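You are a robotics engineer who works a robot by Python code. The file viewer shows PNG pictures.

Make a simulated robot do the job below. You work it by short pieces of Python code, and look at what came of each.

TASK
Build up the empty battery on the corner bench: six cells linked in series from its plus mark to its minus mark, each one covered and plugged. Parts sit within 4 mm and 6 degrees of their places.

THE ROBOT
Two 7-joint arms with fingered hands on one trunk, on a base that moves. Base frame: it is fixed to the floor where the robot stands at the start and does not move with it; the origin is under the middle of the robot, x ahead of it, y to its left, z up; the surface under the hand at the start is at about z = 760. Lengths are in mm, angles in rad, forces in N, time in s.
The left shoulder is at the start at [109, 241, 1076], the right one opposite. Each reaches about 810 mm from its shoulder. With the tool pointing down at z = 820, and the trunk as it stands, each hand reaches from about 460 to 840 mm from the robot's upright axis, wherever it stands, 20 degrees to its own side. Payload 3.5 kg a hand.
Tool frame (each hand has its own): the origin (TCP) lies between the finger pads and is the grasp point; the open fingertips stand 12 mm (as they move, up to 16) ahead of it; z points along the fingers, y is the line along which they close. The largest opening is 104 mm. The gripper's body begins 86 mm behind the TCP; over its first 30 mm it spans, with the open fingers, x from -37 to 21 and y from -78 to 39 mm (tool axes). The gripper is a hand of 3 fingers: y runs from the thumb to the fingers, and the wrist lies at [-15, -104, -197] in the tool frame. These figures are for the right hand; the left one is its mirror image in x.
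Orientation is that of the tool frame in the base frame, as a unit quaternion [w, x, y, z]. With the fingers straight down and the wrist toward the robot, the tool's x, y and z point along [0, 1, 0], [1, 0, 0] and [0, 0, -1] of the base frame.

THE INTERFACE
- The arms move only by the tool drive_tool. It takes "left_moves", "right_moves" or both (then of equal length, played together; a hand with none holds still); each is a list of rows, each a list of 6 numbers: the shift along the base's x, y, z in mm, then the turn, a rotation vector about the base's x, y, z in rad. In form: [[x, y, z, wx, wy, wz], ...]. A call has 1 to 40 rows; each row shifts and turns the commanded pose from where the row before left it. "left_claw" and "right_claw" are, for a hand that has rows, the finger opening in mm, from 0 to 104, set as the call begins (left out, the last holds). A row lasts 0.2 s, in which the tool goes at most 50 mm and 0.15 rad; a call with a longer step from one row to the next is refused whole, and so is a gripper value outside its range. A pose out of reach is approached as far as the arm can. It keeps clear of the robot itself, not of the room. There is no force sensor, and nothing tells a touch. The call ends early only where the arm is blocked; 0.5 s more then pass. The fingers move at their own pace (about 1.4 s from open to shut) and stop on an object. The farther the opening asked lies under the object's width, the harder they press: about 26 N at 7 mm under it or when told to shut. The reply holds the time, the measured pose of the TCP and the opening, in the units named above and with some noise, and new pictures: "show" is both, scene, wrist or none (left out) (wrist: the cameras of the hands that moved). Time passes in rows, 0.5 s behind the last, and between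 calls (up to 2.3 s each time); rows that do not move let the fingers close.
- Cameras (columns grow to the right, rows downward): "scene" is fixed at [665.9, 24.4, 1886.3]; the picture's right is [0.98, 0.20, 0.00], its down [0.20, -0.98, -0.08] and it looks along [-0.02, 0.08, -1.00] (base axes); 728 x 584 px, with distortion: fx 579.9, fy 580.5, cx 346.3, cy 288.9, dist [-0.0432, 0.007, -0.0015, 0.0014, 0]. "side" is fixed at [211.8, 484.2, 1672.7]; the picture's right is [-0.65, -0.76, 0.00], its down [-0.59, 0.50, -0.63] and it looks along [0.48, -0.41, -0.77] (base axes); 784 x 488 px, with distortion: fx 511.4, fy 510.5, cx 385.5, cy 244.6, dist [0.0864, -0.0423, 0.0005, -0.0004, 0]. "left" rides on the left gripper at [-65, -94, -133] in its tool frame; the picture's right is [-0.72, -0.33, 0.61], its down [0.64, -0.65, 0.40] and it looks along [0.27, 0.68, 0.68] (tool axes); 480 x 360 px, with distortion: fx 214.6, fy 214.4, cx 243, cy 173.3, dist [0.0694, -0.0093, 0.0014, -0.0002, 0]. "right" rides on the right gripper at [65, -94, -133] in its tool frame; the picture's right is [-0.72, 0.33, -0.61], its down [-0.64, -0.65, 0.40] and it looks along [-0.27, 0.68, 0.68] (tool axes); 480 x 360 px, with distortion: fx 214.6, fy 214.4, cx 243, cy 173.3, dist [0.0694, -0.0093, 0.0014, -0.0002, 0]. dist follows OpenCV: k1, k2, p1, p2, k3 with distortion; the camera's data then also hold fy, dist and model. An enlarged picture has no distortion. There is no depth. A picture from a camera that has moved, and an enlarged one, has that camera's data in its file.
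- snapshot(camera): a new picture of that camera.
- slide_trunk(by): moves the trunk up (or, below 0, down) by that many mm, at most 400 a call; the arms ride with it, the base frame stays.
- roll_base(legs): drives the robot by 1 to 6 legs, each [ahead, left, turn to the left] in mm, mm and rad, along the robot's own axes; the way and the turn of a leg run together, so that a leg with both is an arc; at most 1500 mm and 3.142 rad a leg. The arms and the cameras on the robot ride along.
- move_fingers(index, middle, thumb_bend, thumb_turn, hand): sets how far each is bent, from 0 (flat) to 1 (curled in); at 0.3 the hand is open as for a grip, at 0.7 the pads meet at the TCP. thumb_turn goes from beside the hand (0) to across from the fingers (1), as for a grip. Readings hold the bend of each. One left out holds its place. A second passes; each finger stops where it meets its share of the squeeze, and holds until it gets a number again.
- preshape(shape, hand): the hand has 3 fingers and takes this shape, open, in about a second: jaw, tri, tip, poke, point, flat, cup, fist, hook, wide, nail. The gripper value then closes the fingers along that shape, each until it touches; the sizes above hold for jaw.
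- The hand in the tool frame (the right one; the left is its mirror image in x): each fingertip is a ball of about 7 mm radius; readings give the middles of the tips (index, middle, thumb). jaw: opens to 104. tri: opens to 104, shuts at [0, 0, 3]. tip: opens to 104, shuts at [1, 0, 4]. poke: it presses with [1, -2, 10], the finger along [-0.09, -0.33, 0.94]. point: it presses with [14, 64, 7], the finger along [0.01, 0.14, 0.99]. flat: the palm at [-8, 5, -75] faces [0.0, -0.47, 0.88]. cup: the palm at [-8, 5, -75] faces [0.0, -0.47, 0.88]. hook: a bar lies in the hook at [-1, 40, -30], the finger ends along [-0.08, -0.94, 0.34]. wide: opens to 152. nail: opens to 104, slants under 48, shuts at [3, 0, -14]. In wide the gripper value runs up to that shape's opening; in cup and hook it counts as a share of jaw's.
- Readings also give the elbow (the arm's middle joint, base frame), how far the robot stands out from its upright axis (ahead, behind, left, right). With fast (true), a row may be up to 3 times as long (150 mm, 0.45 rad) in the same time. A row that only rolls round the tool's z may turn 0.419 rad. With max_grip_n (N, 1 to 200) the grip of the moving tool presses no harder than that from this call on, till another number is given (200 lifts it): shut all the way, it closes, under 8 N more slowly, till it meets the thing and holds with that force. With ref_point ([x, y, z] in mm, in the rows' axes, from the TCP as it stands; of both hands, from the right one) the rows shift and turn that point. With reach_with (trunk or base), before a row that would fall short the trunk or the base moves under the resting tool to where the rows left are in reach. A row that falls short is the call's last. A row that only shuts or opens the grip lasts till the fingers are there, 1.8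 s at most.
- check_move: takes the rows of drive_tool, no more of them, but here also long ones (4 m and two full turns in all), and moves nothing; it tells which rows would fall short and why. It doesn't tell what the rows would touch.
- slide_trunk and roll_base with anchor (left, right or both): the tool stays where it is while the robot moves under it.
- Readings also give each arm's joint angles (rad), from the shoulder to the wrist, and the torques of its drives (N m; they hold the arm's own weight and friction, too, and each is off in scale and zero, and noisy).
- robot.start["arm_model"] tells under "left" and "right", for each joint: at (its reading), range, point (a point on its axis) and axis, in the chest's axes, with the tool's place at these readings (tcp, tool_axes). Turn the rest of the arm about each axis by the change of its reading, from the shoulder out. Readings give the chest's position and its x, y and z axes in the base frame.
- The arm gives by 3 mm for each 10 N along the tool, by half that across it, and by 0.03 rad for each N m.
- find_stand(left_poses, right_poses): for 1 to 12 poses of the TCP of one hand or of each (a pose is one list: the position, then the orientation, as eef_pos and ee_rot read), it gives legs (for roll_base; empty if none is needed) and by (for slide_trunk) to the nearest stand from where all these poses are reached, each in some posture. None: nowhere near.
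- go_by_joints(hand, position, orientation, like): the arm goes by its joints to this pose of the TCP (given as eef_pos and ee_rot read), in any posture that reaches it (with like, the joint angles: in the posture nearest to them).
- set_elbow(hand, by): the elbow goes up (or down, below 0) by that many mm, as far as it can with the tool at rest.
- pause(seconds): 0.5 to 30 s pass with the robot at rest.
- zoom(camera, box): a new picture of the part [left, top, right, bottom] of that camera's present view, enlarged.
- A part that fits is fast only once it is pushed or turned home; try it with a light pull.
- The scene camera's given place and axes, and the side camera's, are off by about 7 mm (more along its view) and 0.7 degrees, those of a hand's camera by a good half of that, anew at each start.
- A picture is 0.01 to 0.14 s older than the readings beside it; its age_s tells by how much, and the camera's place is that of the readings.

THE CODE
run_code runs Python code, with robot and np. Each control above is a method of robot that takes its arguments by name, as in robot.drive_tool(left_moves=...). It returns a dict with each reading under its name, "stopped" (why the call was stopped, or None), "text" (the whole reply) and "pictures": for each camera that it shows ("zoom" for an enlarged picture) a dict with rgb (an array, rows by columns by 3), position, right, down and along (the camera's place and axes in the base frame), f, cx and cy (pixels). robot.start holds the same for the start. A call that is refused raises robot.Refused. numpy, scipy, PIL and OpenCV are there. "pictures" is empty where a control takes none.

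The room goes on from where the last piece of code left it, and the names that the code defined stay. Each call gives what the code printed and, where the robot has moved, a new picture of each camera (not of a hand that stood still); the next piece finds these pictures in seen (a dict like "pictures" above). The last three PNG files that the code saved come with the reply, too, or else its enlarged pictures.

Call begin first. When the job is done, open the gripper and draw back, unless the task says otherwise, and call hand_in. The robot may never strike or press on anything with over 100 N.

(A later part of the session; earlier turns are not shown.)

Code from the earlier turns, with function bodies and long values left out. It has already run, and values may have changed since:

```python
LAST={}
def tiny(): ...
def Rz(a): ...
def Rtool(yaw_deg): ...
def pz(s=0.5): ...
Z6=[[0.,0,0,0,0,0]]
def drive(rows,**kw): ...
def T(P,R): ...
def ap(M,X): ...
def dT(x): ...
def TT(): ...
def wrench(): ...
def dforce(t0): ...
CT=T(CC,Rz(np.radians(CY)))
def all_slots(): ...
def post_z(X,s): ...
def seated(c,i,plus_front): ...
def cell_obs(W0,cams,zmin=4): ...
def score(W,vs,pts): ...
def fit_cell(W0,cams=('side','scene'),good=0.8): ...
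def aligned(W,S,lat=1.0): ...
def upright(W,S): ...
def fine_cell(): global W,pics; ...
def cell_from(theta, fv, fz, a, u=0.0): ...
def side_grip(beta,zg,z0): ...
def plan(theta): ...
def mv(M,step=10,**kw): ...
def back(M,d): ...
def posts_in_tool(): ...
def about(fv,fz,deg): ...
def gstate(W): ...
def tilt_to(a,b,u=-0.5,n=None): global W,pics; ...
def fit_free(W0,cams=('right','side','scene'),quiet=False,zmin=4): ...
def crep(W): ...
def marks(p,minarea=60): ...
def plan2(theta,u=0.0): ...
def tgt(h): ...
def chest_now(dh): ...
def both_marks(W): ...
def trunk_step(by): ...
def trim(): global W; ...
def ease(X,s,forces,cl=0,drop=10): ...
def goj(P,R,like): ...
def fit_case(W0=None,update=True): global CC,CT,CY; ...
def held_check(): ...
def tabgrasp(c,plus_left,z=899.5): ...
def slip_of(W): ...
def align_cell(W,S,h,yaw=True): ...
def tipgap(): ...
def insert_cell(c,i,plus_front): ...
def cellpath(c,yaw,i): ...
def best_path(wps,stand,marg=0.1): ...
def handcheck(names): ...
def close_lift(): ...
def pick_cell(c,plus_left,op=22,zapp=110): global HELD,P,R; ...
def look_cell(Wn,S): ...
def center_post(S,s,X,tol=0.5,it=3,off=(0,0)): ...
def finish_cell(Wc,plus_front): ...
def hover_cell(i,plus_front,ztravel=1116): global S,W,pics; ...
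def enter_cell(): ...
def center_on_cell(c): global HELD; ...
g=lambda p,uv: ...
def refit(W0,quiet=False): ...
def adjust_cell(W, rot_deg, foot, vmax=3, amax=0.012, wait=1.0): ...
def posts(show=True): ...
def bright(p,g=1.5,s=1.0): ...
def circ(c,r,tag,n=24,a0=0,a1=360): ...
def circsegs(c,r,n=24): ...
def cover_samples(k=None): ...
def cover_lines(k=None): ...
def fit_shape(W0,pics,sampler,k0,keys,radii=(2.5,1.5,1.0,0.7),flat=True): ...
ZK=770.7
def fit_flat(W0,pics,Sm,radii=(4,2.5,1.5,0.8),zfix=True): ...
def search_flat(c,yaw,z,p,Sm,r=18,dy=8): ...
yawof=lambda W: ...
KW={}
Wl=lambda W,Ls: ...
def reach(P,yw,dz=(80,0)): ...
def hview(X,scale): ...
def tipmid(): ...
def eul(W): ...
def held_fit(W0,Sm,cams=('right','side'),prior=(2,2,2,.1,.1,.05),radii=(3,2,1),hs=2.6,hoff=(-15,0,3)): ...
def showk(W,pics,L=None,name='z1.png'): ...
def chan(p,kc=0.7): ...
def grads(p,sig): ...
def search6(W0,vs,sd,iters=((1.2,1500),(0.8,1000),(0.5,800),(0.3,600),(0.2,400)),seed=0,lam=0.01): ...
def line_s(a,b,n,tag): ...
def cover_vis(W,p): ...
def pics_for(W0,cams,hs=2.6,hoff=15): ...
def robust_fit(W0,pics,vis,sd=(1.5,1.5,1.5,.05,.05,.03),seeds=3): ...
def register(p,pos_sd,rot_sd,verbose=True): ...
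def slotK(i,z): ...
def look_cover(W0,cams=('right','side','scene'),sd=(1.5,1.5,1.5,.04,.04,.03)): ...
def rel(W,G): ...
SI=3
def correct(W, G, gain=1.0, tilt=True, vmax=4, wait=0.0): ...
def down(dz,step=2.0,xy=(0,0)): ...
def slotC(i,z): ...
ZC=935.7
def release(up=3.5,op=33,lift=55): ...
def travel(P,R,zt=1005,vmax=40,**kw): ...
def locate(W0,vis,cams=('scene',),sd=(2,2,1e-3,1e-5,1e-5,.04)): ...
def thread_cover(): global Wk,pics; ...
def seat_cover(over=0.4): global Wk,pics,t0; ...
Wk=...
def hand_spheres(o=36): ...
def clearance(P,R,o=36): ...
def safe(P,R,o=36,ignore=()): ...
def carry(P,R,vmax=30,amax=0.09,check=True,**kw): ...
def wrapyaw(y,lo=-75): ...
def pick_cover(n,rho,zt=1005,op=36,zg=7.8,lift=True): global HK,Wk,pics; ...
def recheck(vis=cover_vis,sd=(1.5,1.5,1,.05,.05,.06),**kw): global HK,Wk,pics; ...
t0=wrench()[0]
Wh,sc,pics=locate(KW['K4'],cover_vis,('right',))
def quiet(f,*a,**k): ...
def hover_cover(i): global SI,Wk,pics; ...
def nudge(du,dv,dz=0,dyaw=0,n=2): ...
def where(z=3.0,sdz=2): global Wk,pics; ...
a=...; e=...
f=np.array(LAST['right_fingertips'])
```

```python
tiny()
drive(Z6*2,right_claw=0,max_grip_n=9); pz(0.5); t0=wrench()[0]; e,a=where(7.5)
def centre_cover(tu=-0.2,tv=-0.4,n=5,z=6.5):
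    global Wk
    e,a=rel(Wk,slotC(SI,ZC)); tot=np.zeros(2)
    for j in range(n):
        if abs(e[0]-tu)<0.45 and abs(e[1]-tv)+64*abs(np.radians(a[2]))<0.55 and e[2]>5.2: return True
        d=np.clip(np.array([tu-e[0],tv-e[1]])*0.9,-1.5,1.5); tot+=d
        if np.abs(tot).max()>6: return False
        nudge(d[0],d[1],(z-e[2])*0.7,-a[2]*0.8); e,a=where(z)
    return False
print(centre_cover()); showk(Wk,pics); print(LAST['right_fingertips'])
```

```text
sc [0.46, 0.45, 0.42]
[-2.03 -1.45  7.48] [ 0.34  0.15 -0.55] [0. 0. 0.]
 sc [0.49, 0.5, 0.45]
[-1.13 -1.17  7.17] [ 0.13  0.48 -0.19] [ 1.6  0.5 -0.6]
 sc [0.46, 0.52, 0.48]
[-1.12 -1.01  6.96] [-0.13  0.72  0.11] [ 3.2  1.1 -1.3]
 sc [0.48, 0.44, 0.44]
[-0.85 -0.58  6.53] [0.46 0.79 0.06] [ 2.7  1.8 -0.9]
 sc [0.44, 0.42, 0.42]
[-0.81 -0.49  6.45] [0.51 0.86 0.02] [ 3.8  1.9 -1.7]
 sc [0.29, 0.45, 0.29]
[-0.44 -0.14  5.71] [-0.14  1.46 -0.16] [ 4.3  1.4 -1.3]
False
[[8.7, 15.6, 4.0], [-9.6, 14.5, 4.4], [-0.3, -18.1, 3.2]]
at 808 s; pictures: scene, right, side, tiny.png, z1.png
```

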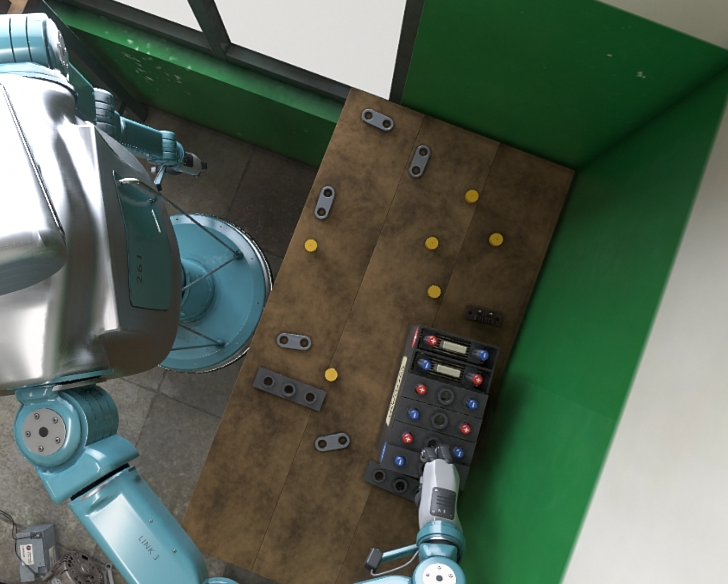

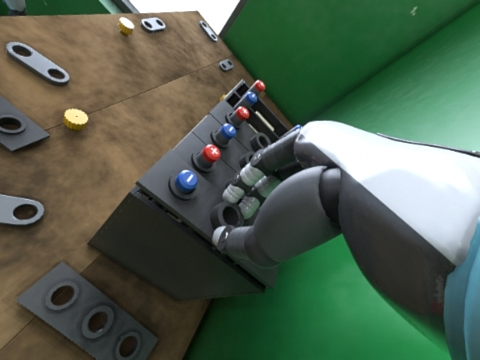

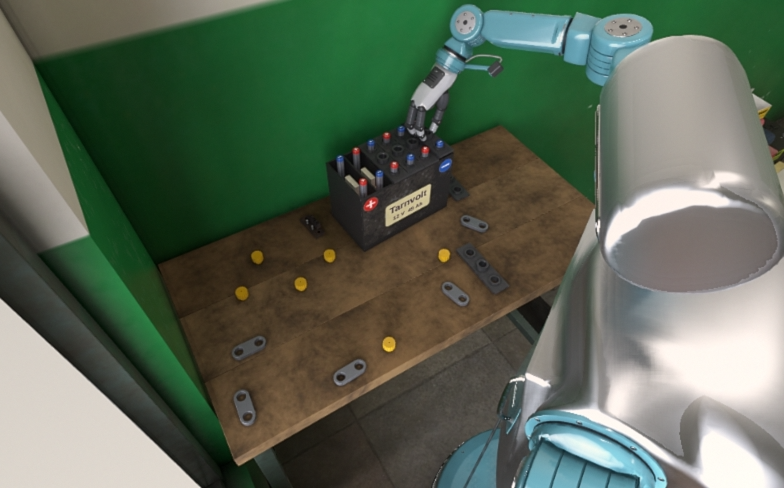

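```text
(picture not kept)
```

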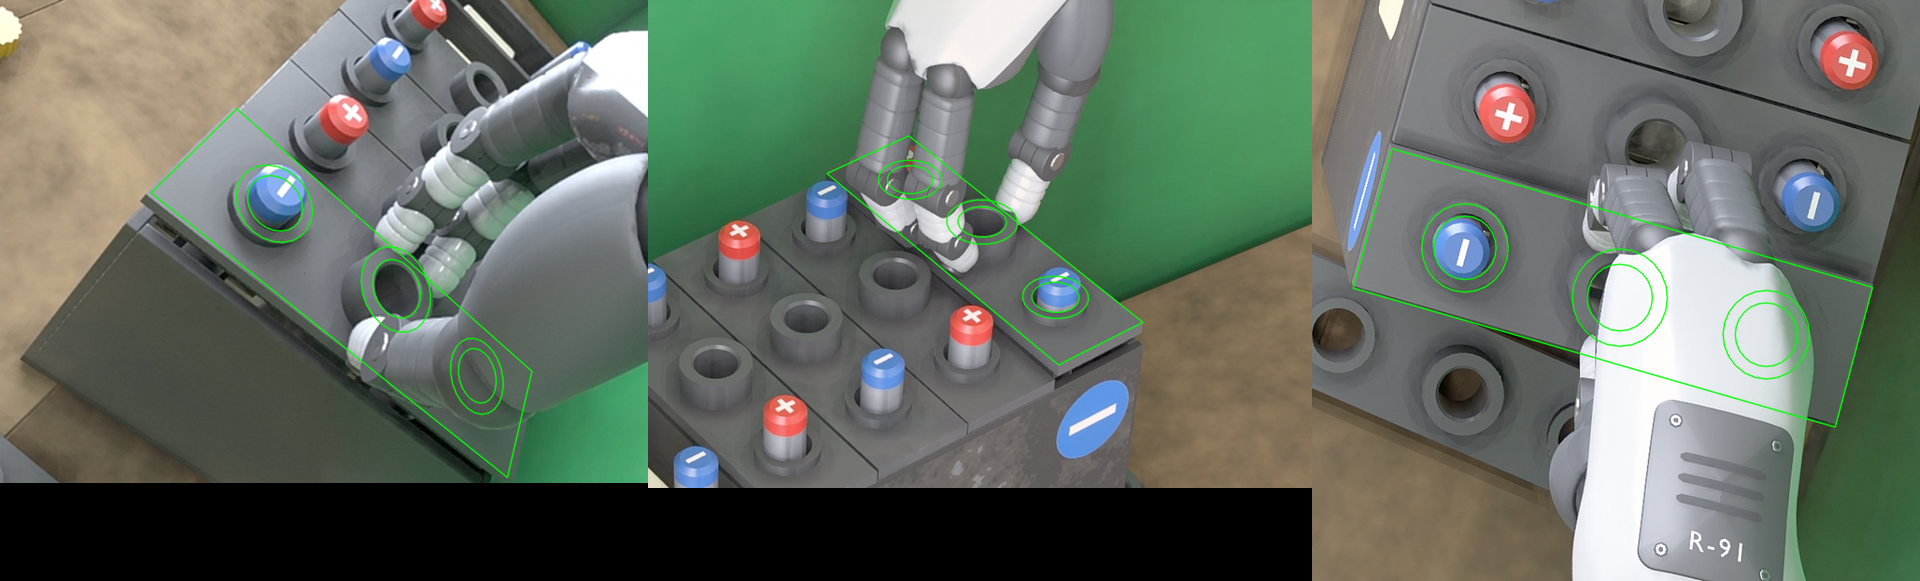

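```python
tiny()
nudge(0.3,0,-3.2); e,a=where(3.5)
if e[2]<3.7: down(e[2]+3,1.5); e,a=where(0.7)
showk(Wk,pics)
```

```text
sc [0.47, 0.45, 0.42]
[-0.54 -0.35  3.95] [0.38 3.57 0.13] [ 5.7  1.5 -2. ]
at 809 s; pictures: scene, side, tiny.png, z1.png
```

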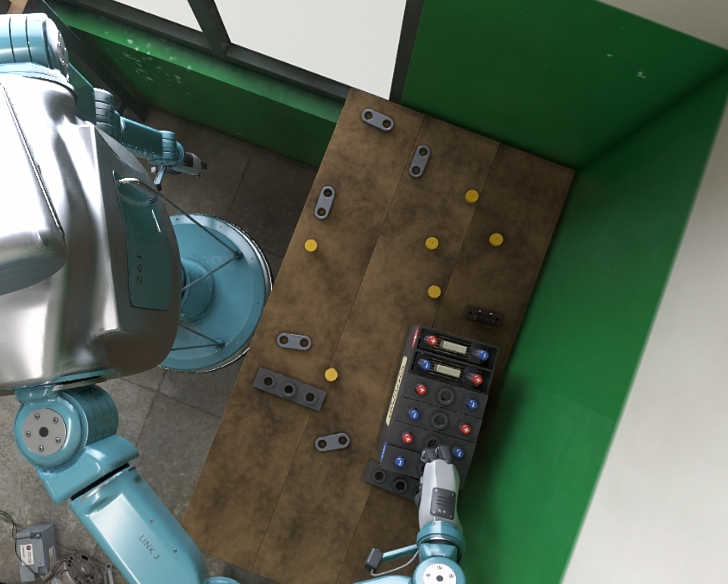

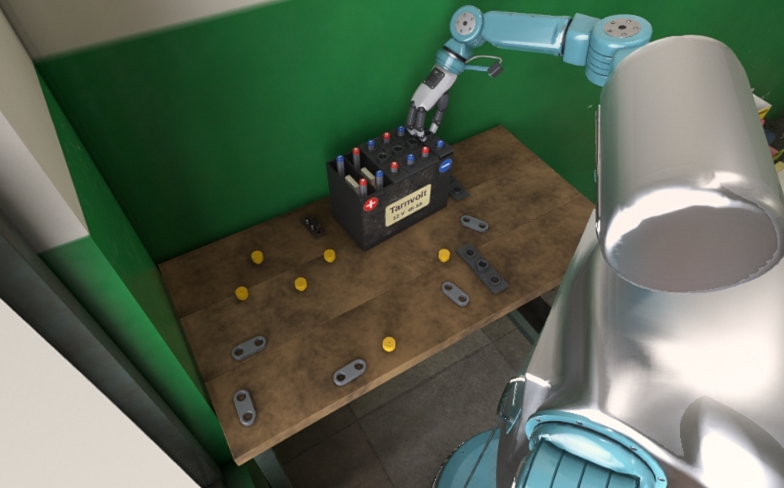

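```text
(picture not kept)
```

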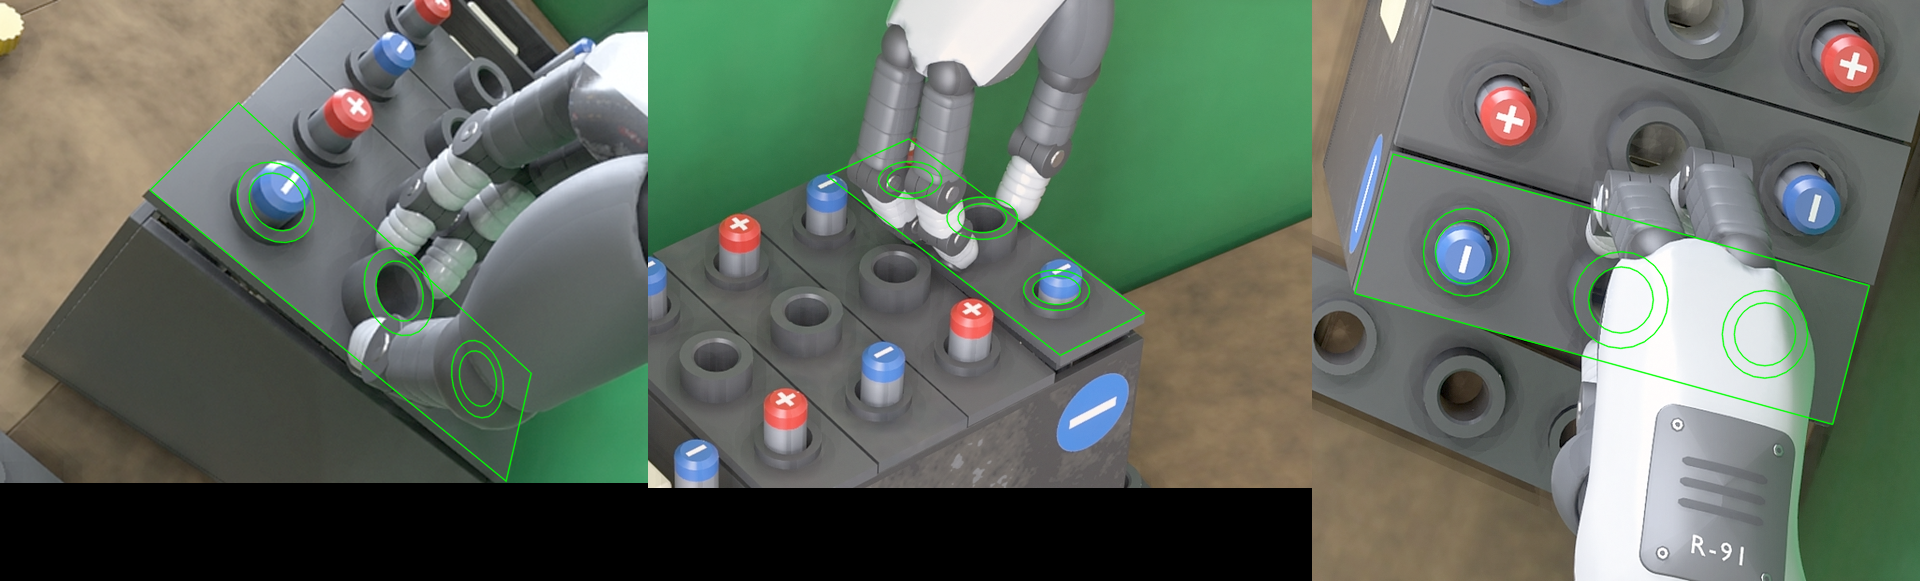

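```python
tiny()
def pitch(deg,du=0,dz=0,n=3):
    d=CT[:3,:3]@np.array([du,0,dz])/n; w=CT[:3,1]*np.radians(deg)/n; drive([[float(x) for x in np.r_[d,w]]]*n)
Wk0=Wk.copy()
pitch(-2.5,0.2,-3.5); Wk,pics=quiet(look_cover,slotC(SI,ZC+2.5)@dT([0,0,0,0,0.035,0]),sd=(1,1,2,.04,.04,.02)); e,a=rel(Wk,slotC(SI,ZC)); print(e,a,dforce(t0).round(1))
showk(Wk,pics); print(LAST['right_fingertips'])
```

```text
sc [0.42, 0.47, 0.51]
[-0.27 -0.49  0.44] [ 0.3   0.64 -0.16] [ 3.6  1.  -1.9]
[[8.7, 15.6, 4.0], [-8.4, 13.9, 3.5], [-0.3, -18.1, 3.2]]
at 810 s; pictures: scene, right, side, tiny.png, z1.png
```

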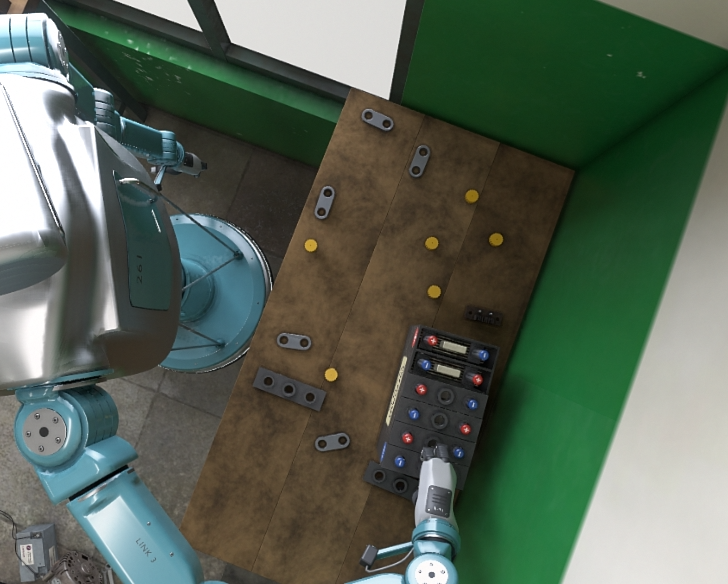

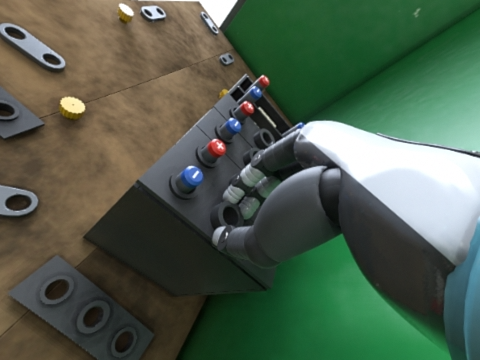

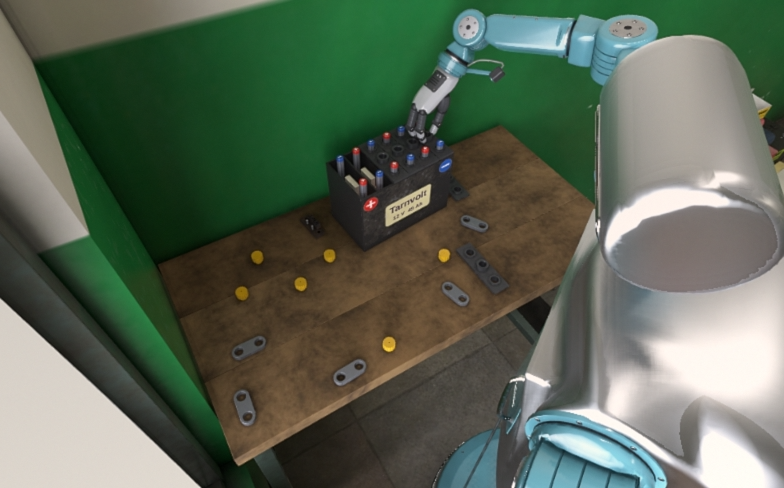

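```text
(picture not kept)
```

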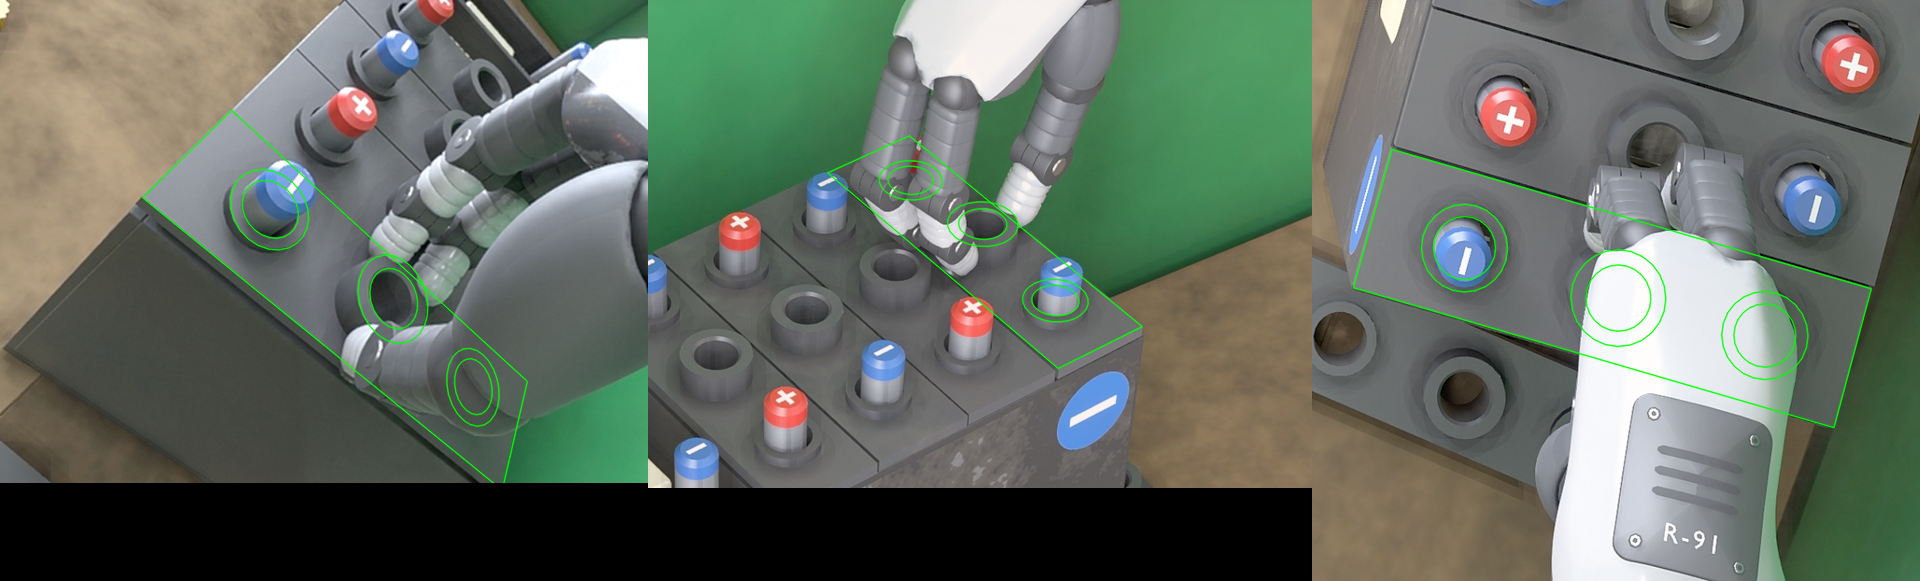

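```python
tiny()
pitch(-0.8,-1.2,-3.0); e,a=where(0.3,1)
if e[2]<0.5 and abs(a[1])<0.5:
    pitch(0,-1.5,2.5); release(up=0.5,op=28)
    for rho in (10,20,30,44): print(rho,clearance(ap(KW['K6'],[0,0,12]),Rtool(yawof(KW['K6'])+rho),32))
    print(reach(ap(KW['K6'],[0,0,12]),8,dz=(200,0)),reach(ap(KW['K6'],[-10,-35,12]),32,dz=(200,0)))
```

```text
sc [0.48, 0.46, 0.47]
[-0.37 -0.37 -0.22] [ 0.26  0.07 -0.04] [ 1.4  1.5 -4.2]
10 {'case_fing': 29, 'back_fing': 48, 'left_fing': 670, 'case_body': 17, 'back_body': 61, 'left_body': 610}
20 {'case_fing': 23, 'back_fing': 47, 'left_fing': 664, 'case_body': 26, 'back_body': 58, 'left_body': 631}
30 {'case_fing': 16, 'back_fing': 48, 'left_fing': 657, 'case_body': 22, 'back_body': 57, 'left_body': 653}
44 {'case_fing': 8, 'back_fing': 50, 'left_fing': 650, 'case_body': 18, 'back_body': 56, 'left_body': 661}
ok ok
at 816 s; pictures: scene, right, side, tiny.png
```

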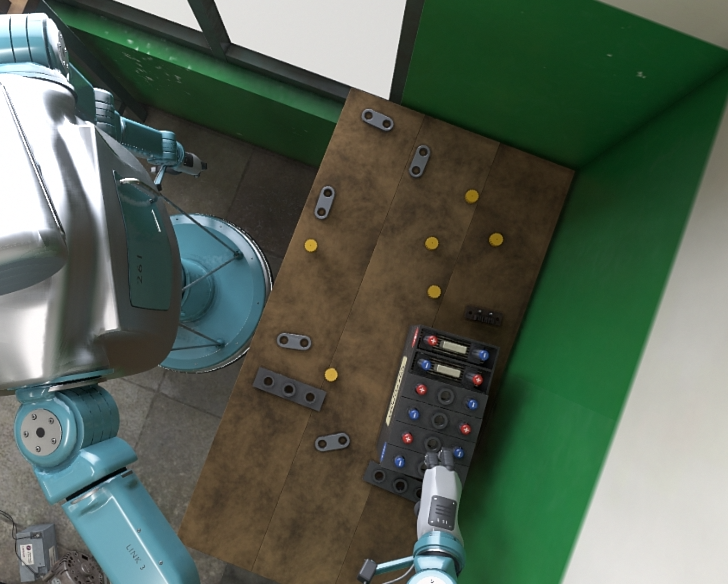

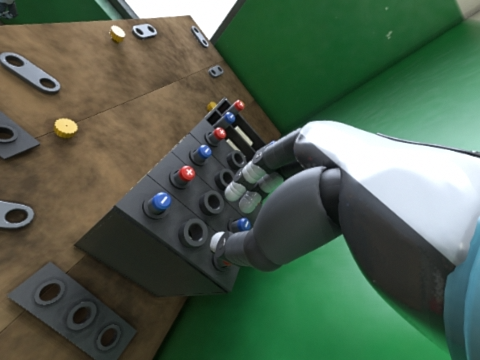

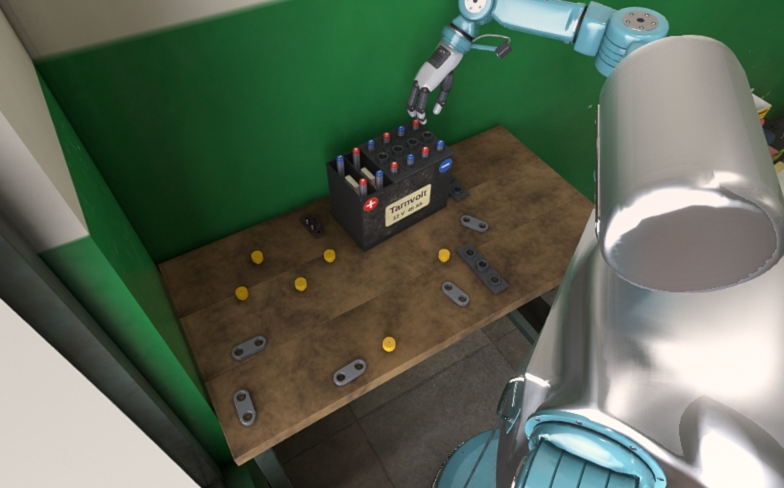

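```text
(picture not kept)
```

```python
tiny()
quiet(pick_cover,'K6',20,op=32,zg=8.5)
G=T([800,-285,ZK],Rz(np.radians(-12)))
Wn=correct(Wk,G@T([0,0,20],np.eye(3)),vmax=12); recheck(); Wn=correct(Wk,G@T([0,0,3],np.eye(3)),vmax=6); t0=wrench()[0]; down(3.5,1.5); print(dforce(t0).round(1))
release(up=0.5,op=33,lift=45)
Wh,sc,pics=locate(G,cover_vis,('right',),sd=(3,3,1e-3,1e-5,1e-5,.08)); print(sc,Wh[:3,3],yawof(Wh)); KW['K6']=Wh
quiet(pick_cover,'K6',48,zt=825,op=32,zg=8.5); recheck(); showk(Wk,pics)
```

```text
yaw 7.941284797399447
hand cam [0.58] [-0.94 -0.15  0.  ] 0.03
[-4.3 -0.7  3.5]
gap 34.5 [[9.0, 17.4, 3.9], [-9.1, 17.4, 3.5], [0.0, -17.1, 3.5]]
held [0.53] [-0.66 -1.06 -0.48] [ 1.11  2.05 -9.98] [[9.0, 17.4, 3.9], [-9.1, 17.4, 3.5], [-0.5, -16.9, 3.0]]
held [0.54] [ 0.69 -0.21  0.24] [  1.8   -0.5  -11.23] tips [[14.2, 14.0, 7.6], [18.8, -2.9, 9.1], [-15.7, -5.2, 8.8]]
[-0.3  0.7 -2.8]
[0.7] [ 803.69 -286.47  770.7 ] -13.940100912225939
yaw 34.059899087774056
hand cam [0.58] [ 0.16  0.62 -0.  ] 0.03
[-0.  -0.1  0.4]
gap 36.2 [[8.8, 17.5, 4.0], [-8.6, 19.0, 3.8], [0.0, -18.0, 3.4]]
held [0.54] [-0.48 -0.66  0.4 ] [ -1.7    0.21 -14.76] [[8.8, 16.0, 3.6], [-8.8, 17.4, 3.9], [0.0, -18.0, 3.4]]
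held [0.53] [-0.04 -0.1  -0.01] [ -1.96   0.31 -14.86] tips [[3.6, 19.0, 9.3], [17.7, 8.5, 8.7], [-12.2, -12.3, 8.4]]
at 844 s; pictures: scene, right, side, tiny.png, z1.png
```

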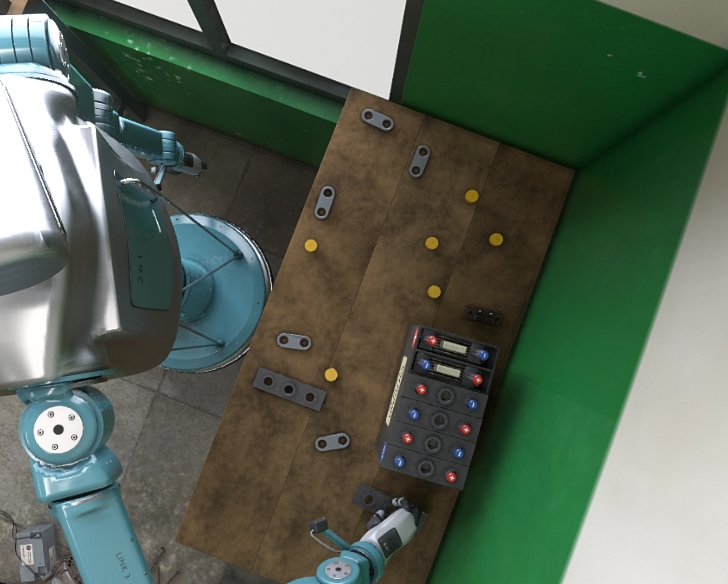

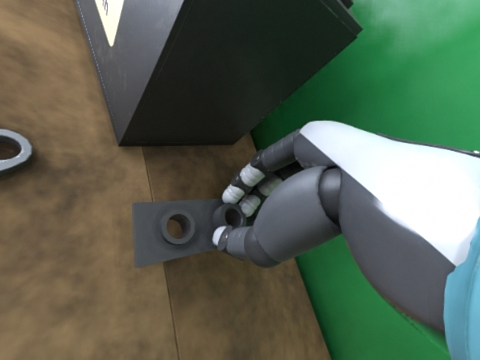

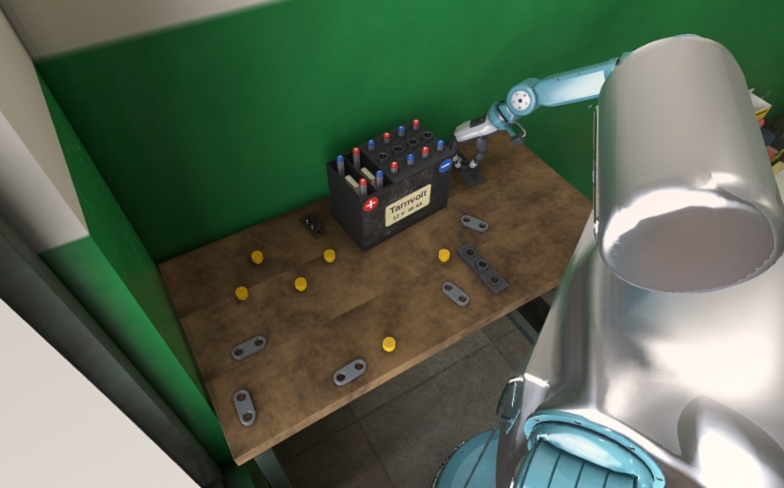

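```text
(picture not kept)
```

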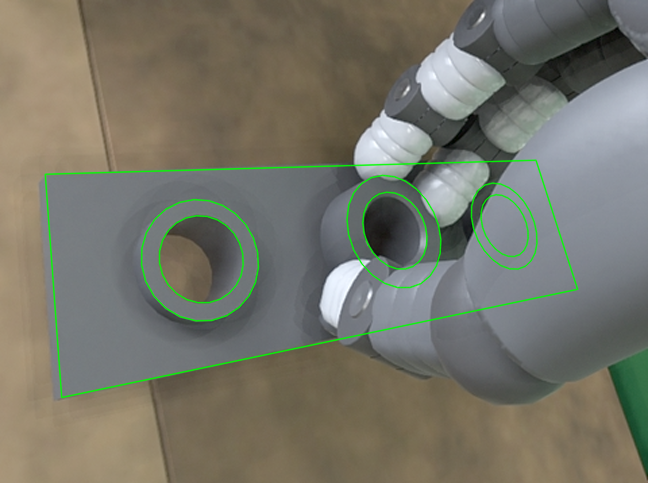

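```python
tiny()
_=posts()
ok=quiet(hover_cover,2); showk(Wk,pics); print(ok,LAST['right_fingertips'])
if ok:
    quiet(thread_cover)
    drive(Z6*2,right_claw=0,max_grip_n=9); pz(0.5); t0=wrench()[0]; e,a=where(7.5)
    print(centre_cover(tu=-0.4,tv=0.3))
showk(Wk,pics)
```

```text
1 ['+ [-2.48  1.25]', '- [-2.49  1.36]']
2 ['- [-2.08  0.33]', '+ [-2.13  0.47]']
3 ['+ [0.89 0.49]', '- [ 0.84 -0.12]']
4 ['- [ 0.34 -1.54]', '+ [ 0.28 -1.45]']
5 ['+ [ 0.18 -0.86]', '- [ 0.1  -1.06]']
6 ['- [-1.6  -0.93]', '+ [-1.7  -0.99]']
held [0.58] [0.2  0.59 0.15] [ 1.46 -0.59 -4.03] tips [[3.7, 18.6, 9.0], [17.7, 7.9, 8.5], [-12.5, -12.5, 8.9]]
 sc [0.53, 0.65, 0.42]
(array([-0.4 , -0.07, 38.21]), array([-0.36,  0.8 , -2.73]))
 sc [0.51, 0.62, 0.48]
[ 1.16 -0.02 28.43] [ 0.07 -0.3   1.01]
 sc [0.53, 0.64, 0.44]
[ 0.11 -0.2  27.81] [0.85 0.26 1.78]
 sc [0.52, 0.61, 0.47]
[ 0.34 -0.69 28.25] [0.47 0.54 0.88]
 sc [0.51, 0.63, 0.44]
[-0.3  -0.67 28.14] [-0.01 -0.07  0.68]
False [[8.9, 16.4, 4.5], [-8.8, 17.4, 3.9], [-0.1, -17.0, 2.7]]
at 855 s; pictures: scene, right, side, tiny.png, z1.png
```

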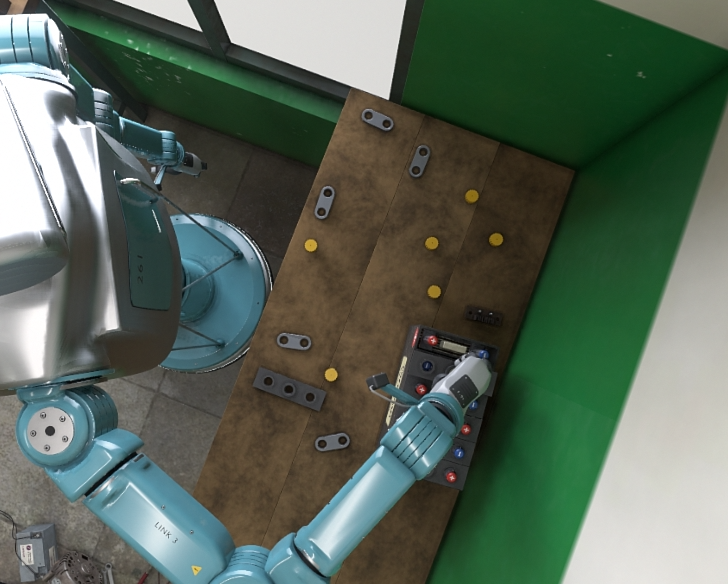

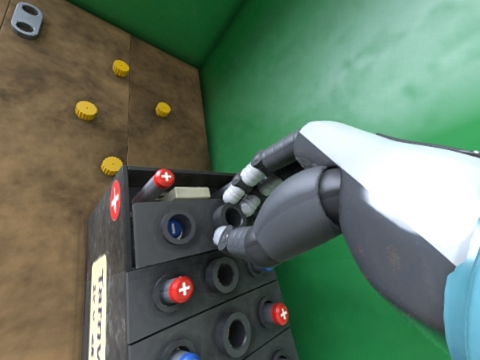

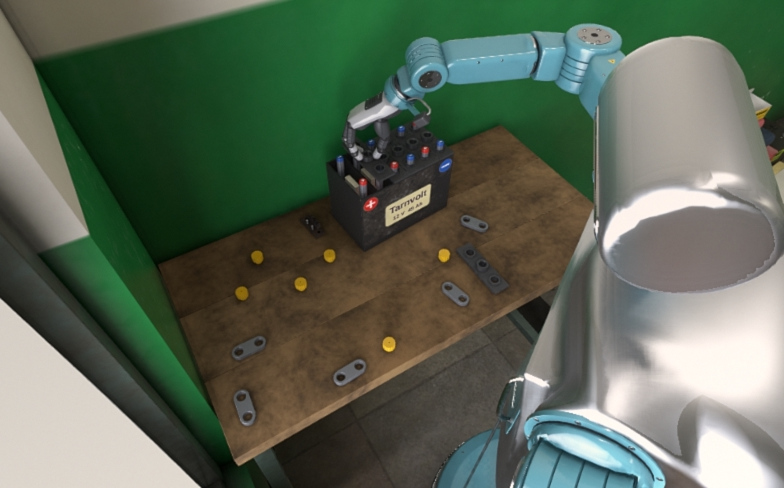

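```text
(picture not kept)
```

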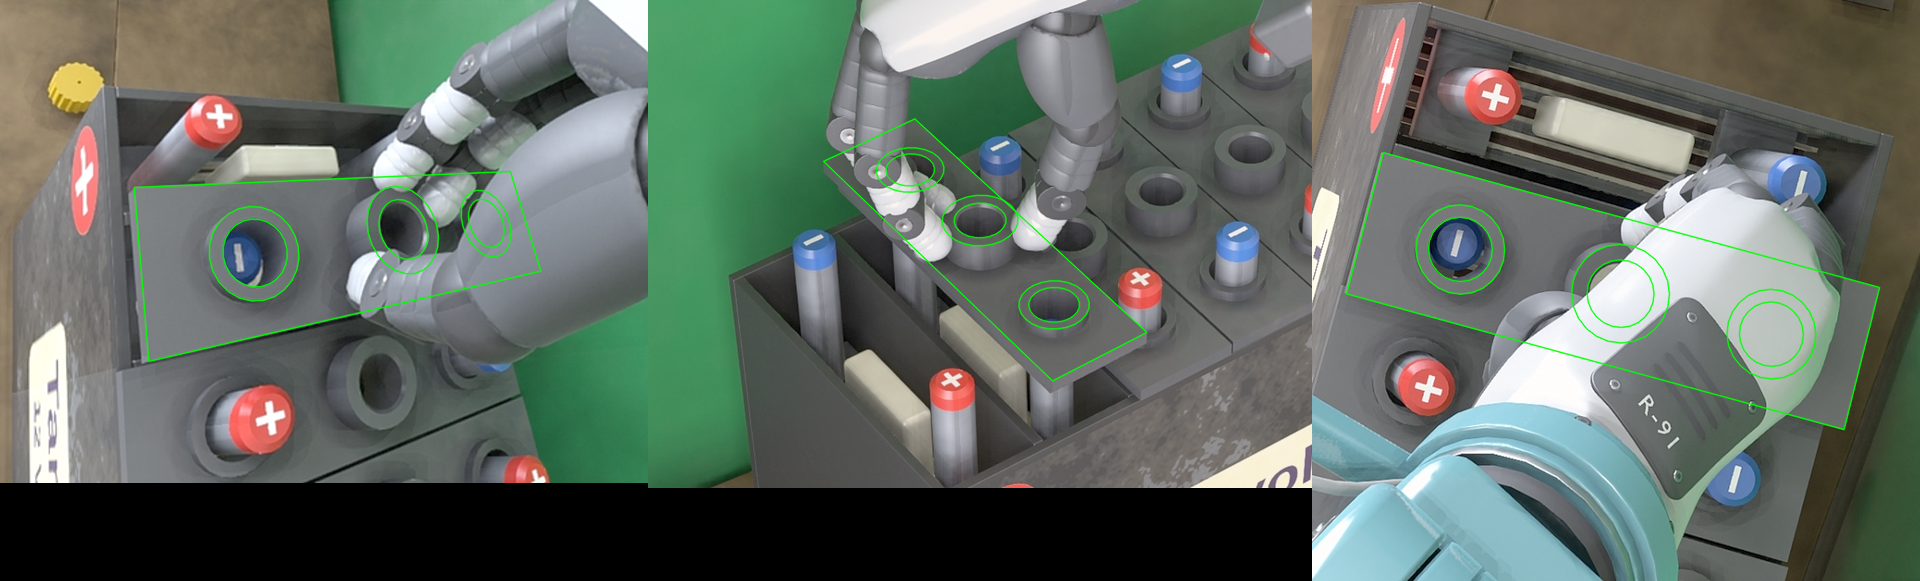

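```python
tiny()
nudge(0.2,0.45,0,-0.5); Wk,pics=quiet(look_cover,Wk); print(rel(Wk,slotK(SI,ZC)))
quiet(thread_cover)
drive(Z6*2,right_claw=0,max_grip_n=9); pz(0.5); t0=wrench()[0]; e,a=where(7.5)
print(centre_cover(tu=-0.45,tv=0.3))
showk(Wk,pics)
```

```text
sc [0.54, 0.59, 0.45]
(array([ 0.03, -0.1 , 28.12]), array([-0.01, -0.01,  0.2 ]))
 sc [0.55, 0.59, 0.46]
[ 0.02  0.03 20.85] [-0.05 -0.03  0.24] [ 1.1  0.1 -0.5]
 sc [0.43, 0.55, 0.51]
(array([-2.03,  1.04,  6.74]), array([-0.98, -0.45,  0.18])) [-0.2 -0.9  0.4]
 sc [0.46, 0.56, 0.43]
[-2.17  1.22  7.19] [-1.14 -0.84 -0.42] [0. 0. 0.]
 sc [0.44, 0.56, 0.47]
[-0.95  0.57  6.95] [-0.87 -0.69 -0.48] [ 0.7  0.4 -0.8]
 sc [0.47, 0.55, 0.44]
[-0.93 -0.04  6.5 ] [-0.41 -0.33 -0.02] [ 0.1 -0.9  0.2]
 sc [0.5, 0.55, 0.45]
[-0.85  0.    6.38] [-0.48 -0.09  0.1 ] [ 3.4  0.9 -1.2]
True
at 861 s; pictures: scene, right, side, tiny.png, z1.png
```

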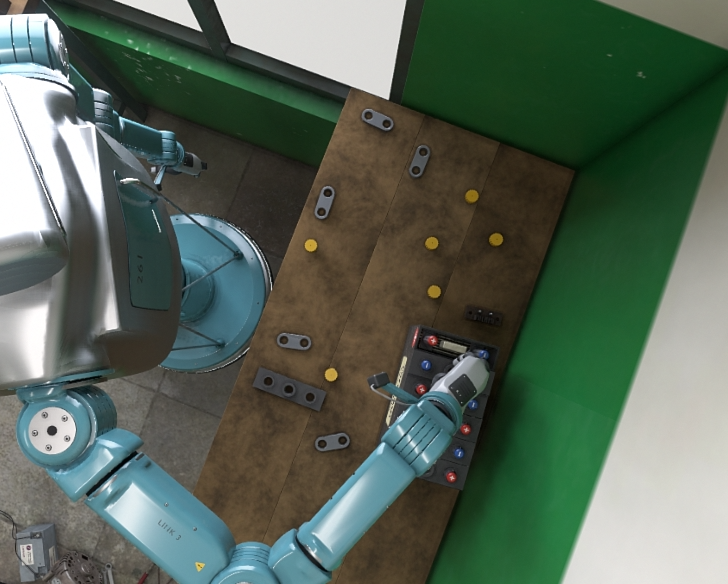

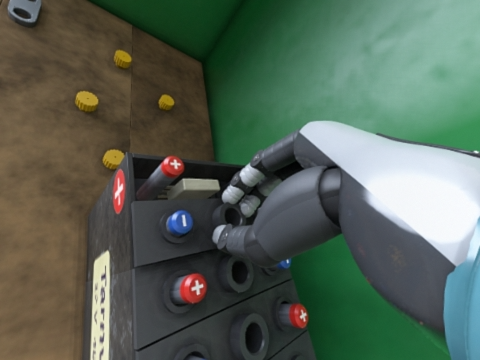

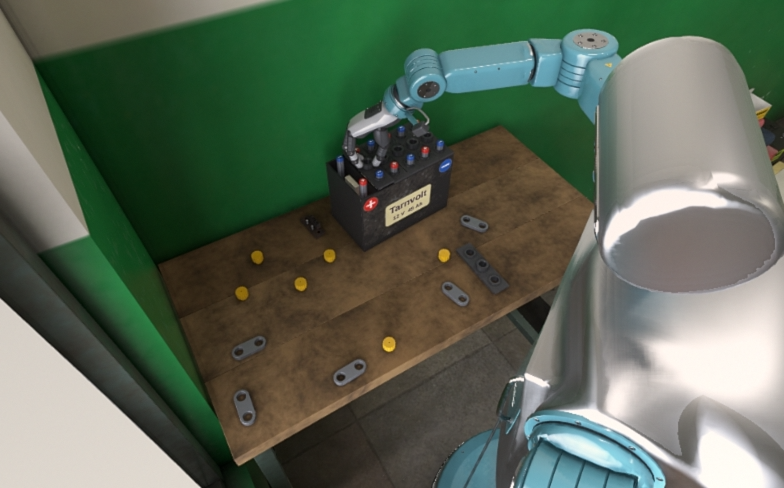

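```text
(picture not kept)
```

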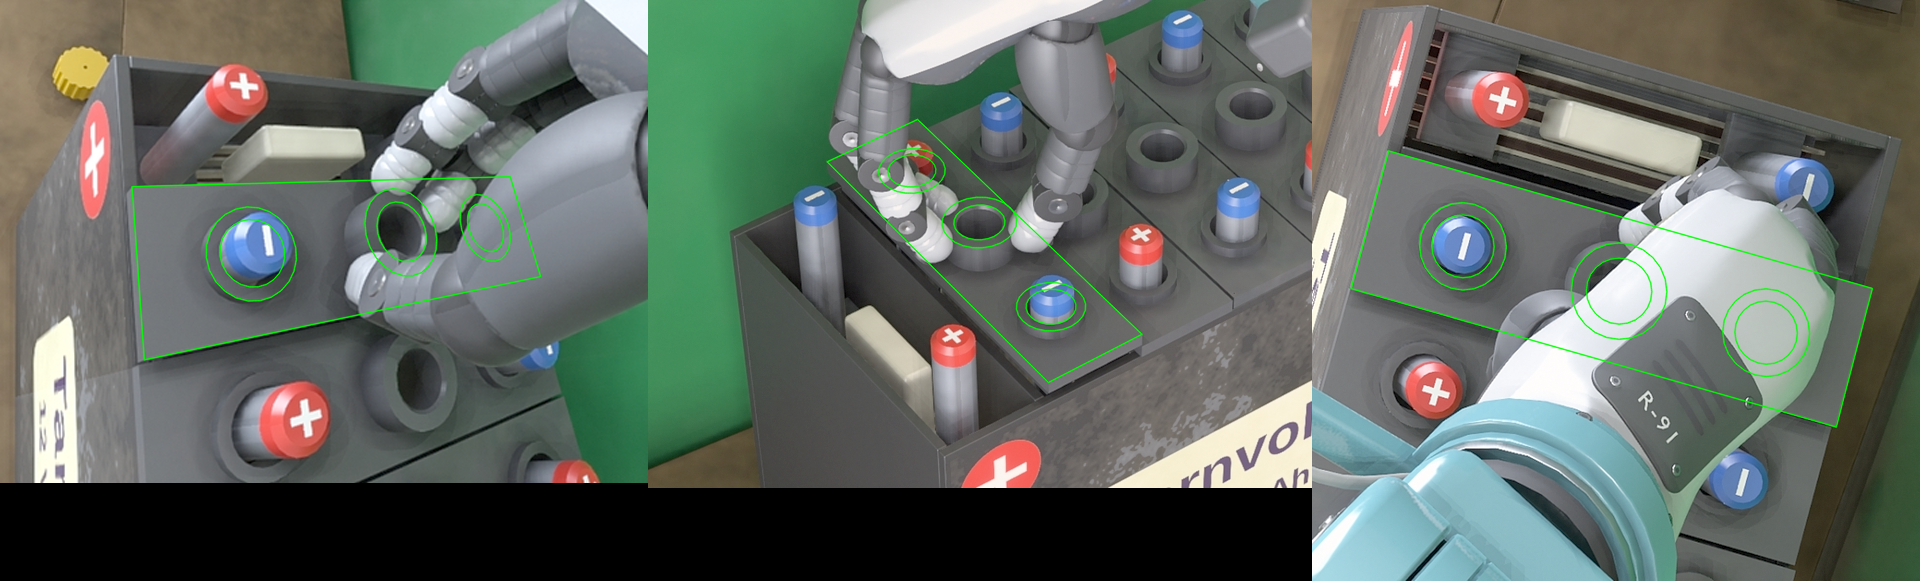

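```python
tiny()
nudge(1.0,0.6,0); e,a=where(6.3)
if e[0]<-0.65: nudge(0.9,0.3*(e[1]<0.2),0); e,a=where(6.3)
pitch(-0.8,0,-3.3); Wk,pics=quiet(look_cover,slotC(SI,ZC+3.5),sd=(1,1,2,.04,.05,.02)); e,a=rel(Wk,slotC(SI,ZC)); print(e,a,dforce(t0).round(1))
showk(Wk,pics)
```

```text
sc [0.49, 0.57, 0.44]
[-0.57  0.3   6.19] [-0.38  0.2   0.05] [ 5.4  1.4 -1.5]
 sc [0.54, 0.55, 0.46]
[-0.64  0.47  3.76] [0.81 2.59 0.03] [ 2.6 -0.3 -0.8]
at 862 s; pictures: scene, side, tiny.png, z1.png
```

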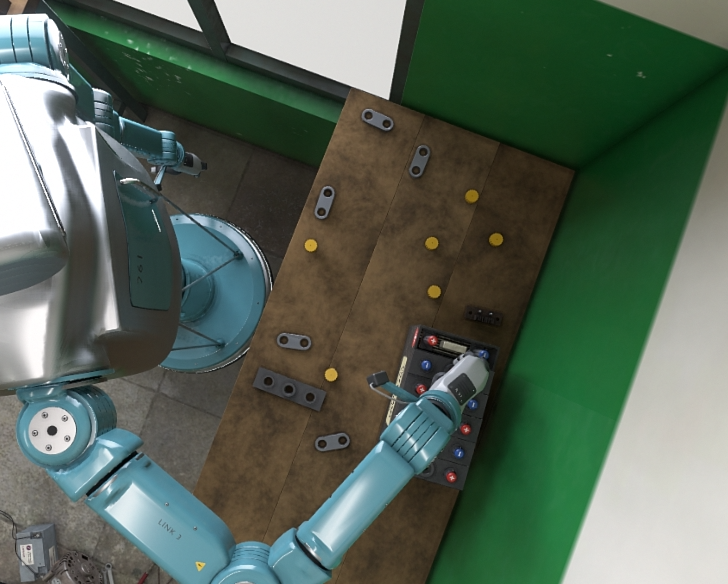

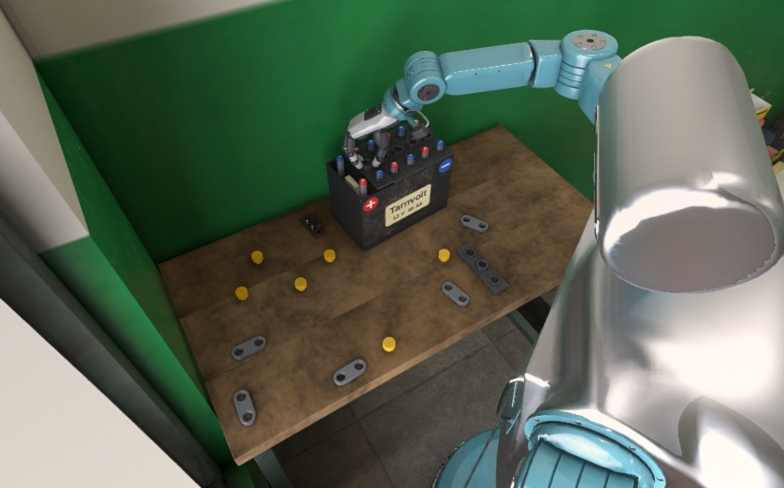

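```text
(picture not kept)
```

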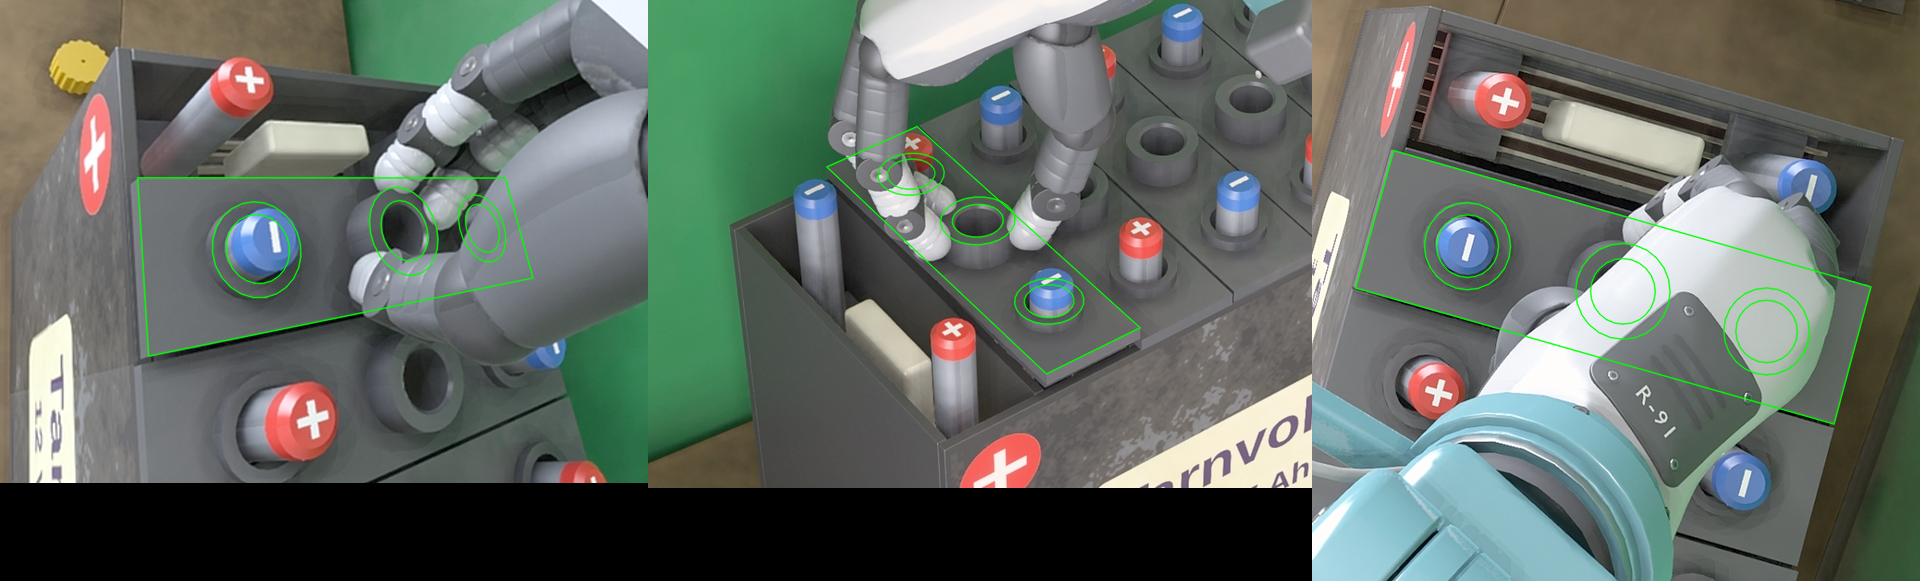

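```python
tiny()
pitch(-2.3,0.8,-3.8); Wk,pics=quiet(look_cover,slotC(SI,ZC+2)@dT([0,0,0,0,0.025,0]),sd=(1,1,2,.04,.04,.02)); e,a=rel(Wk,slotC(SI,ZC)); print(e,a,dforce(t0).round(1))
if e[2]<1.7:
    pitch(-0.6,-1.0,-3.0); e,a=where(0.3,1)
showk(Wk,pics); print(LAST['right_fingertips'])
```

```text
sc [0.5, 0.59, 0.45]
[-0.44  0.6   0.22] [0.47 0.   0.04] [ 3.5  0.1 -1.6]
 sc [0.52, 0.64, 0.4]
[-0.49  0.6   0.08] [ 0.24 -0.02  0.03] [ 1.9  1.1 -4.1]
[[9.9, 14.8, 4.4], [-8.2, 15.6, 4.9], [0.6, -17.2, 3.0]]
at 864 s; pictures: scene, right, side, tiny.png, z1.png
```

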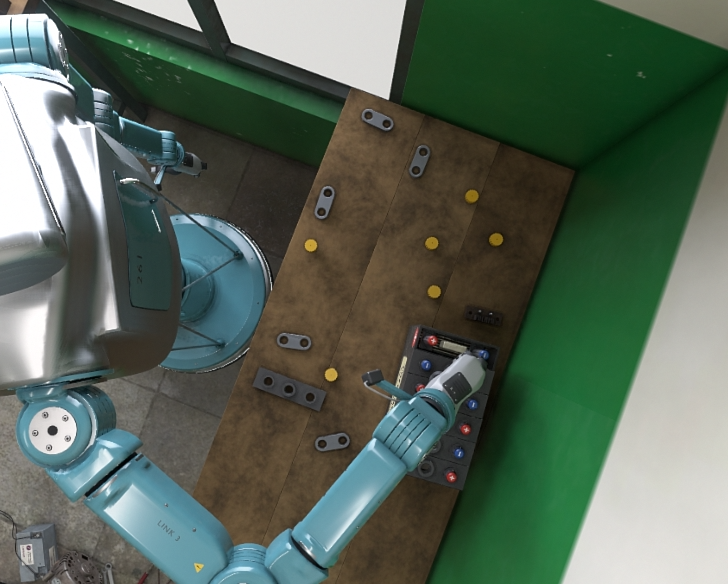

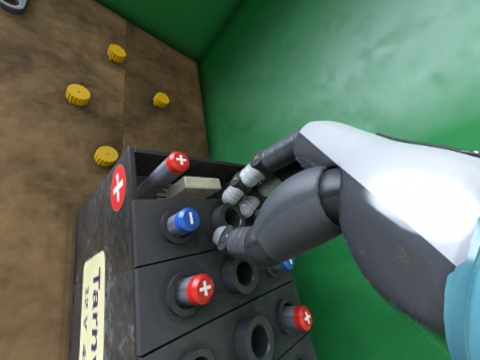

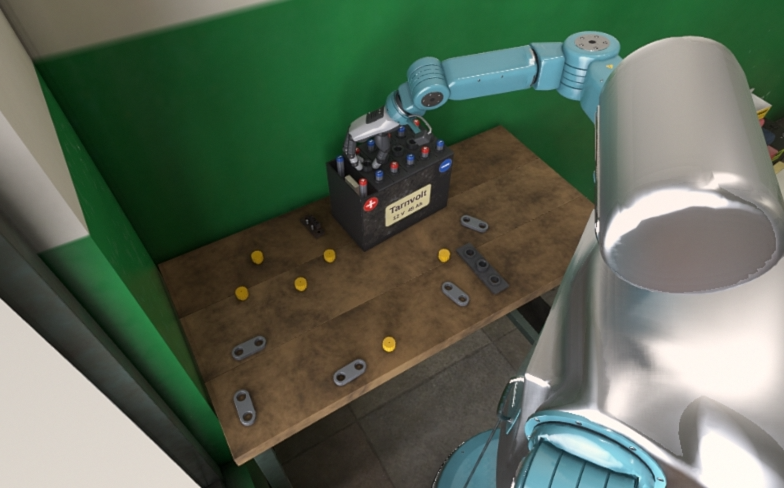

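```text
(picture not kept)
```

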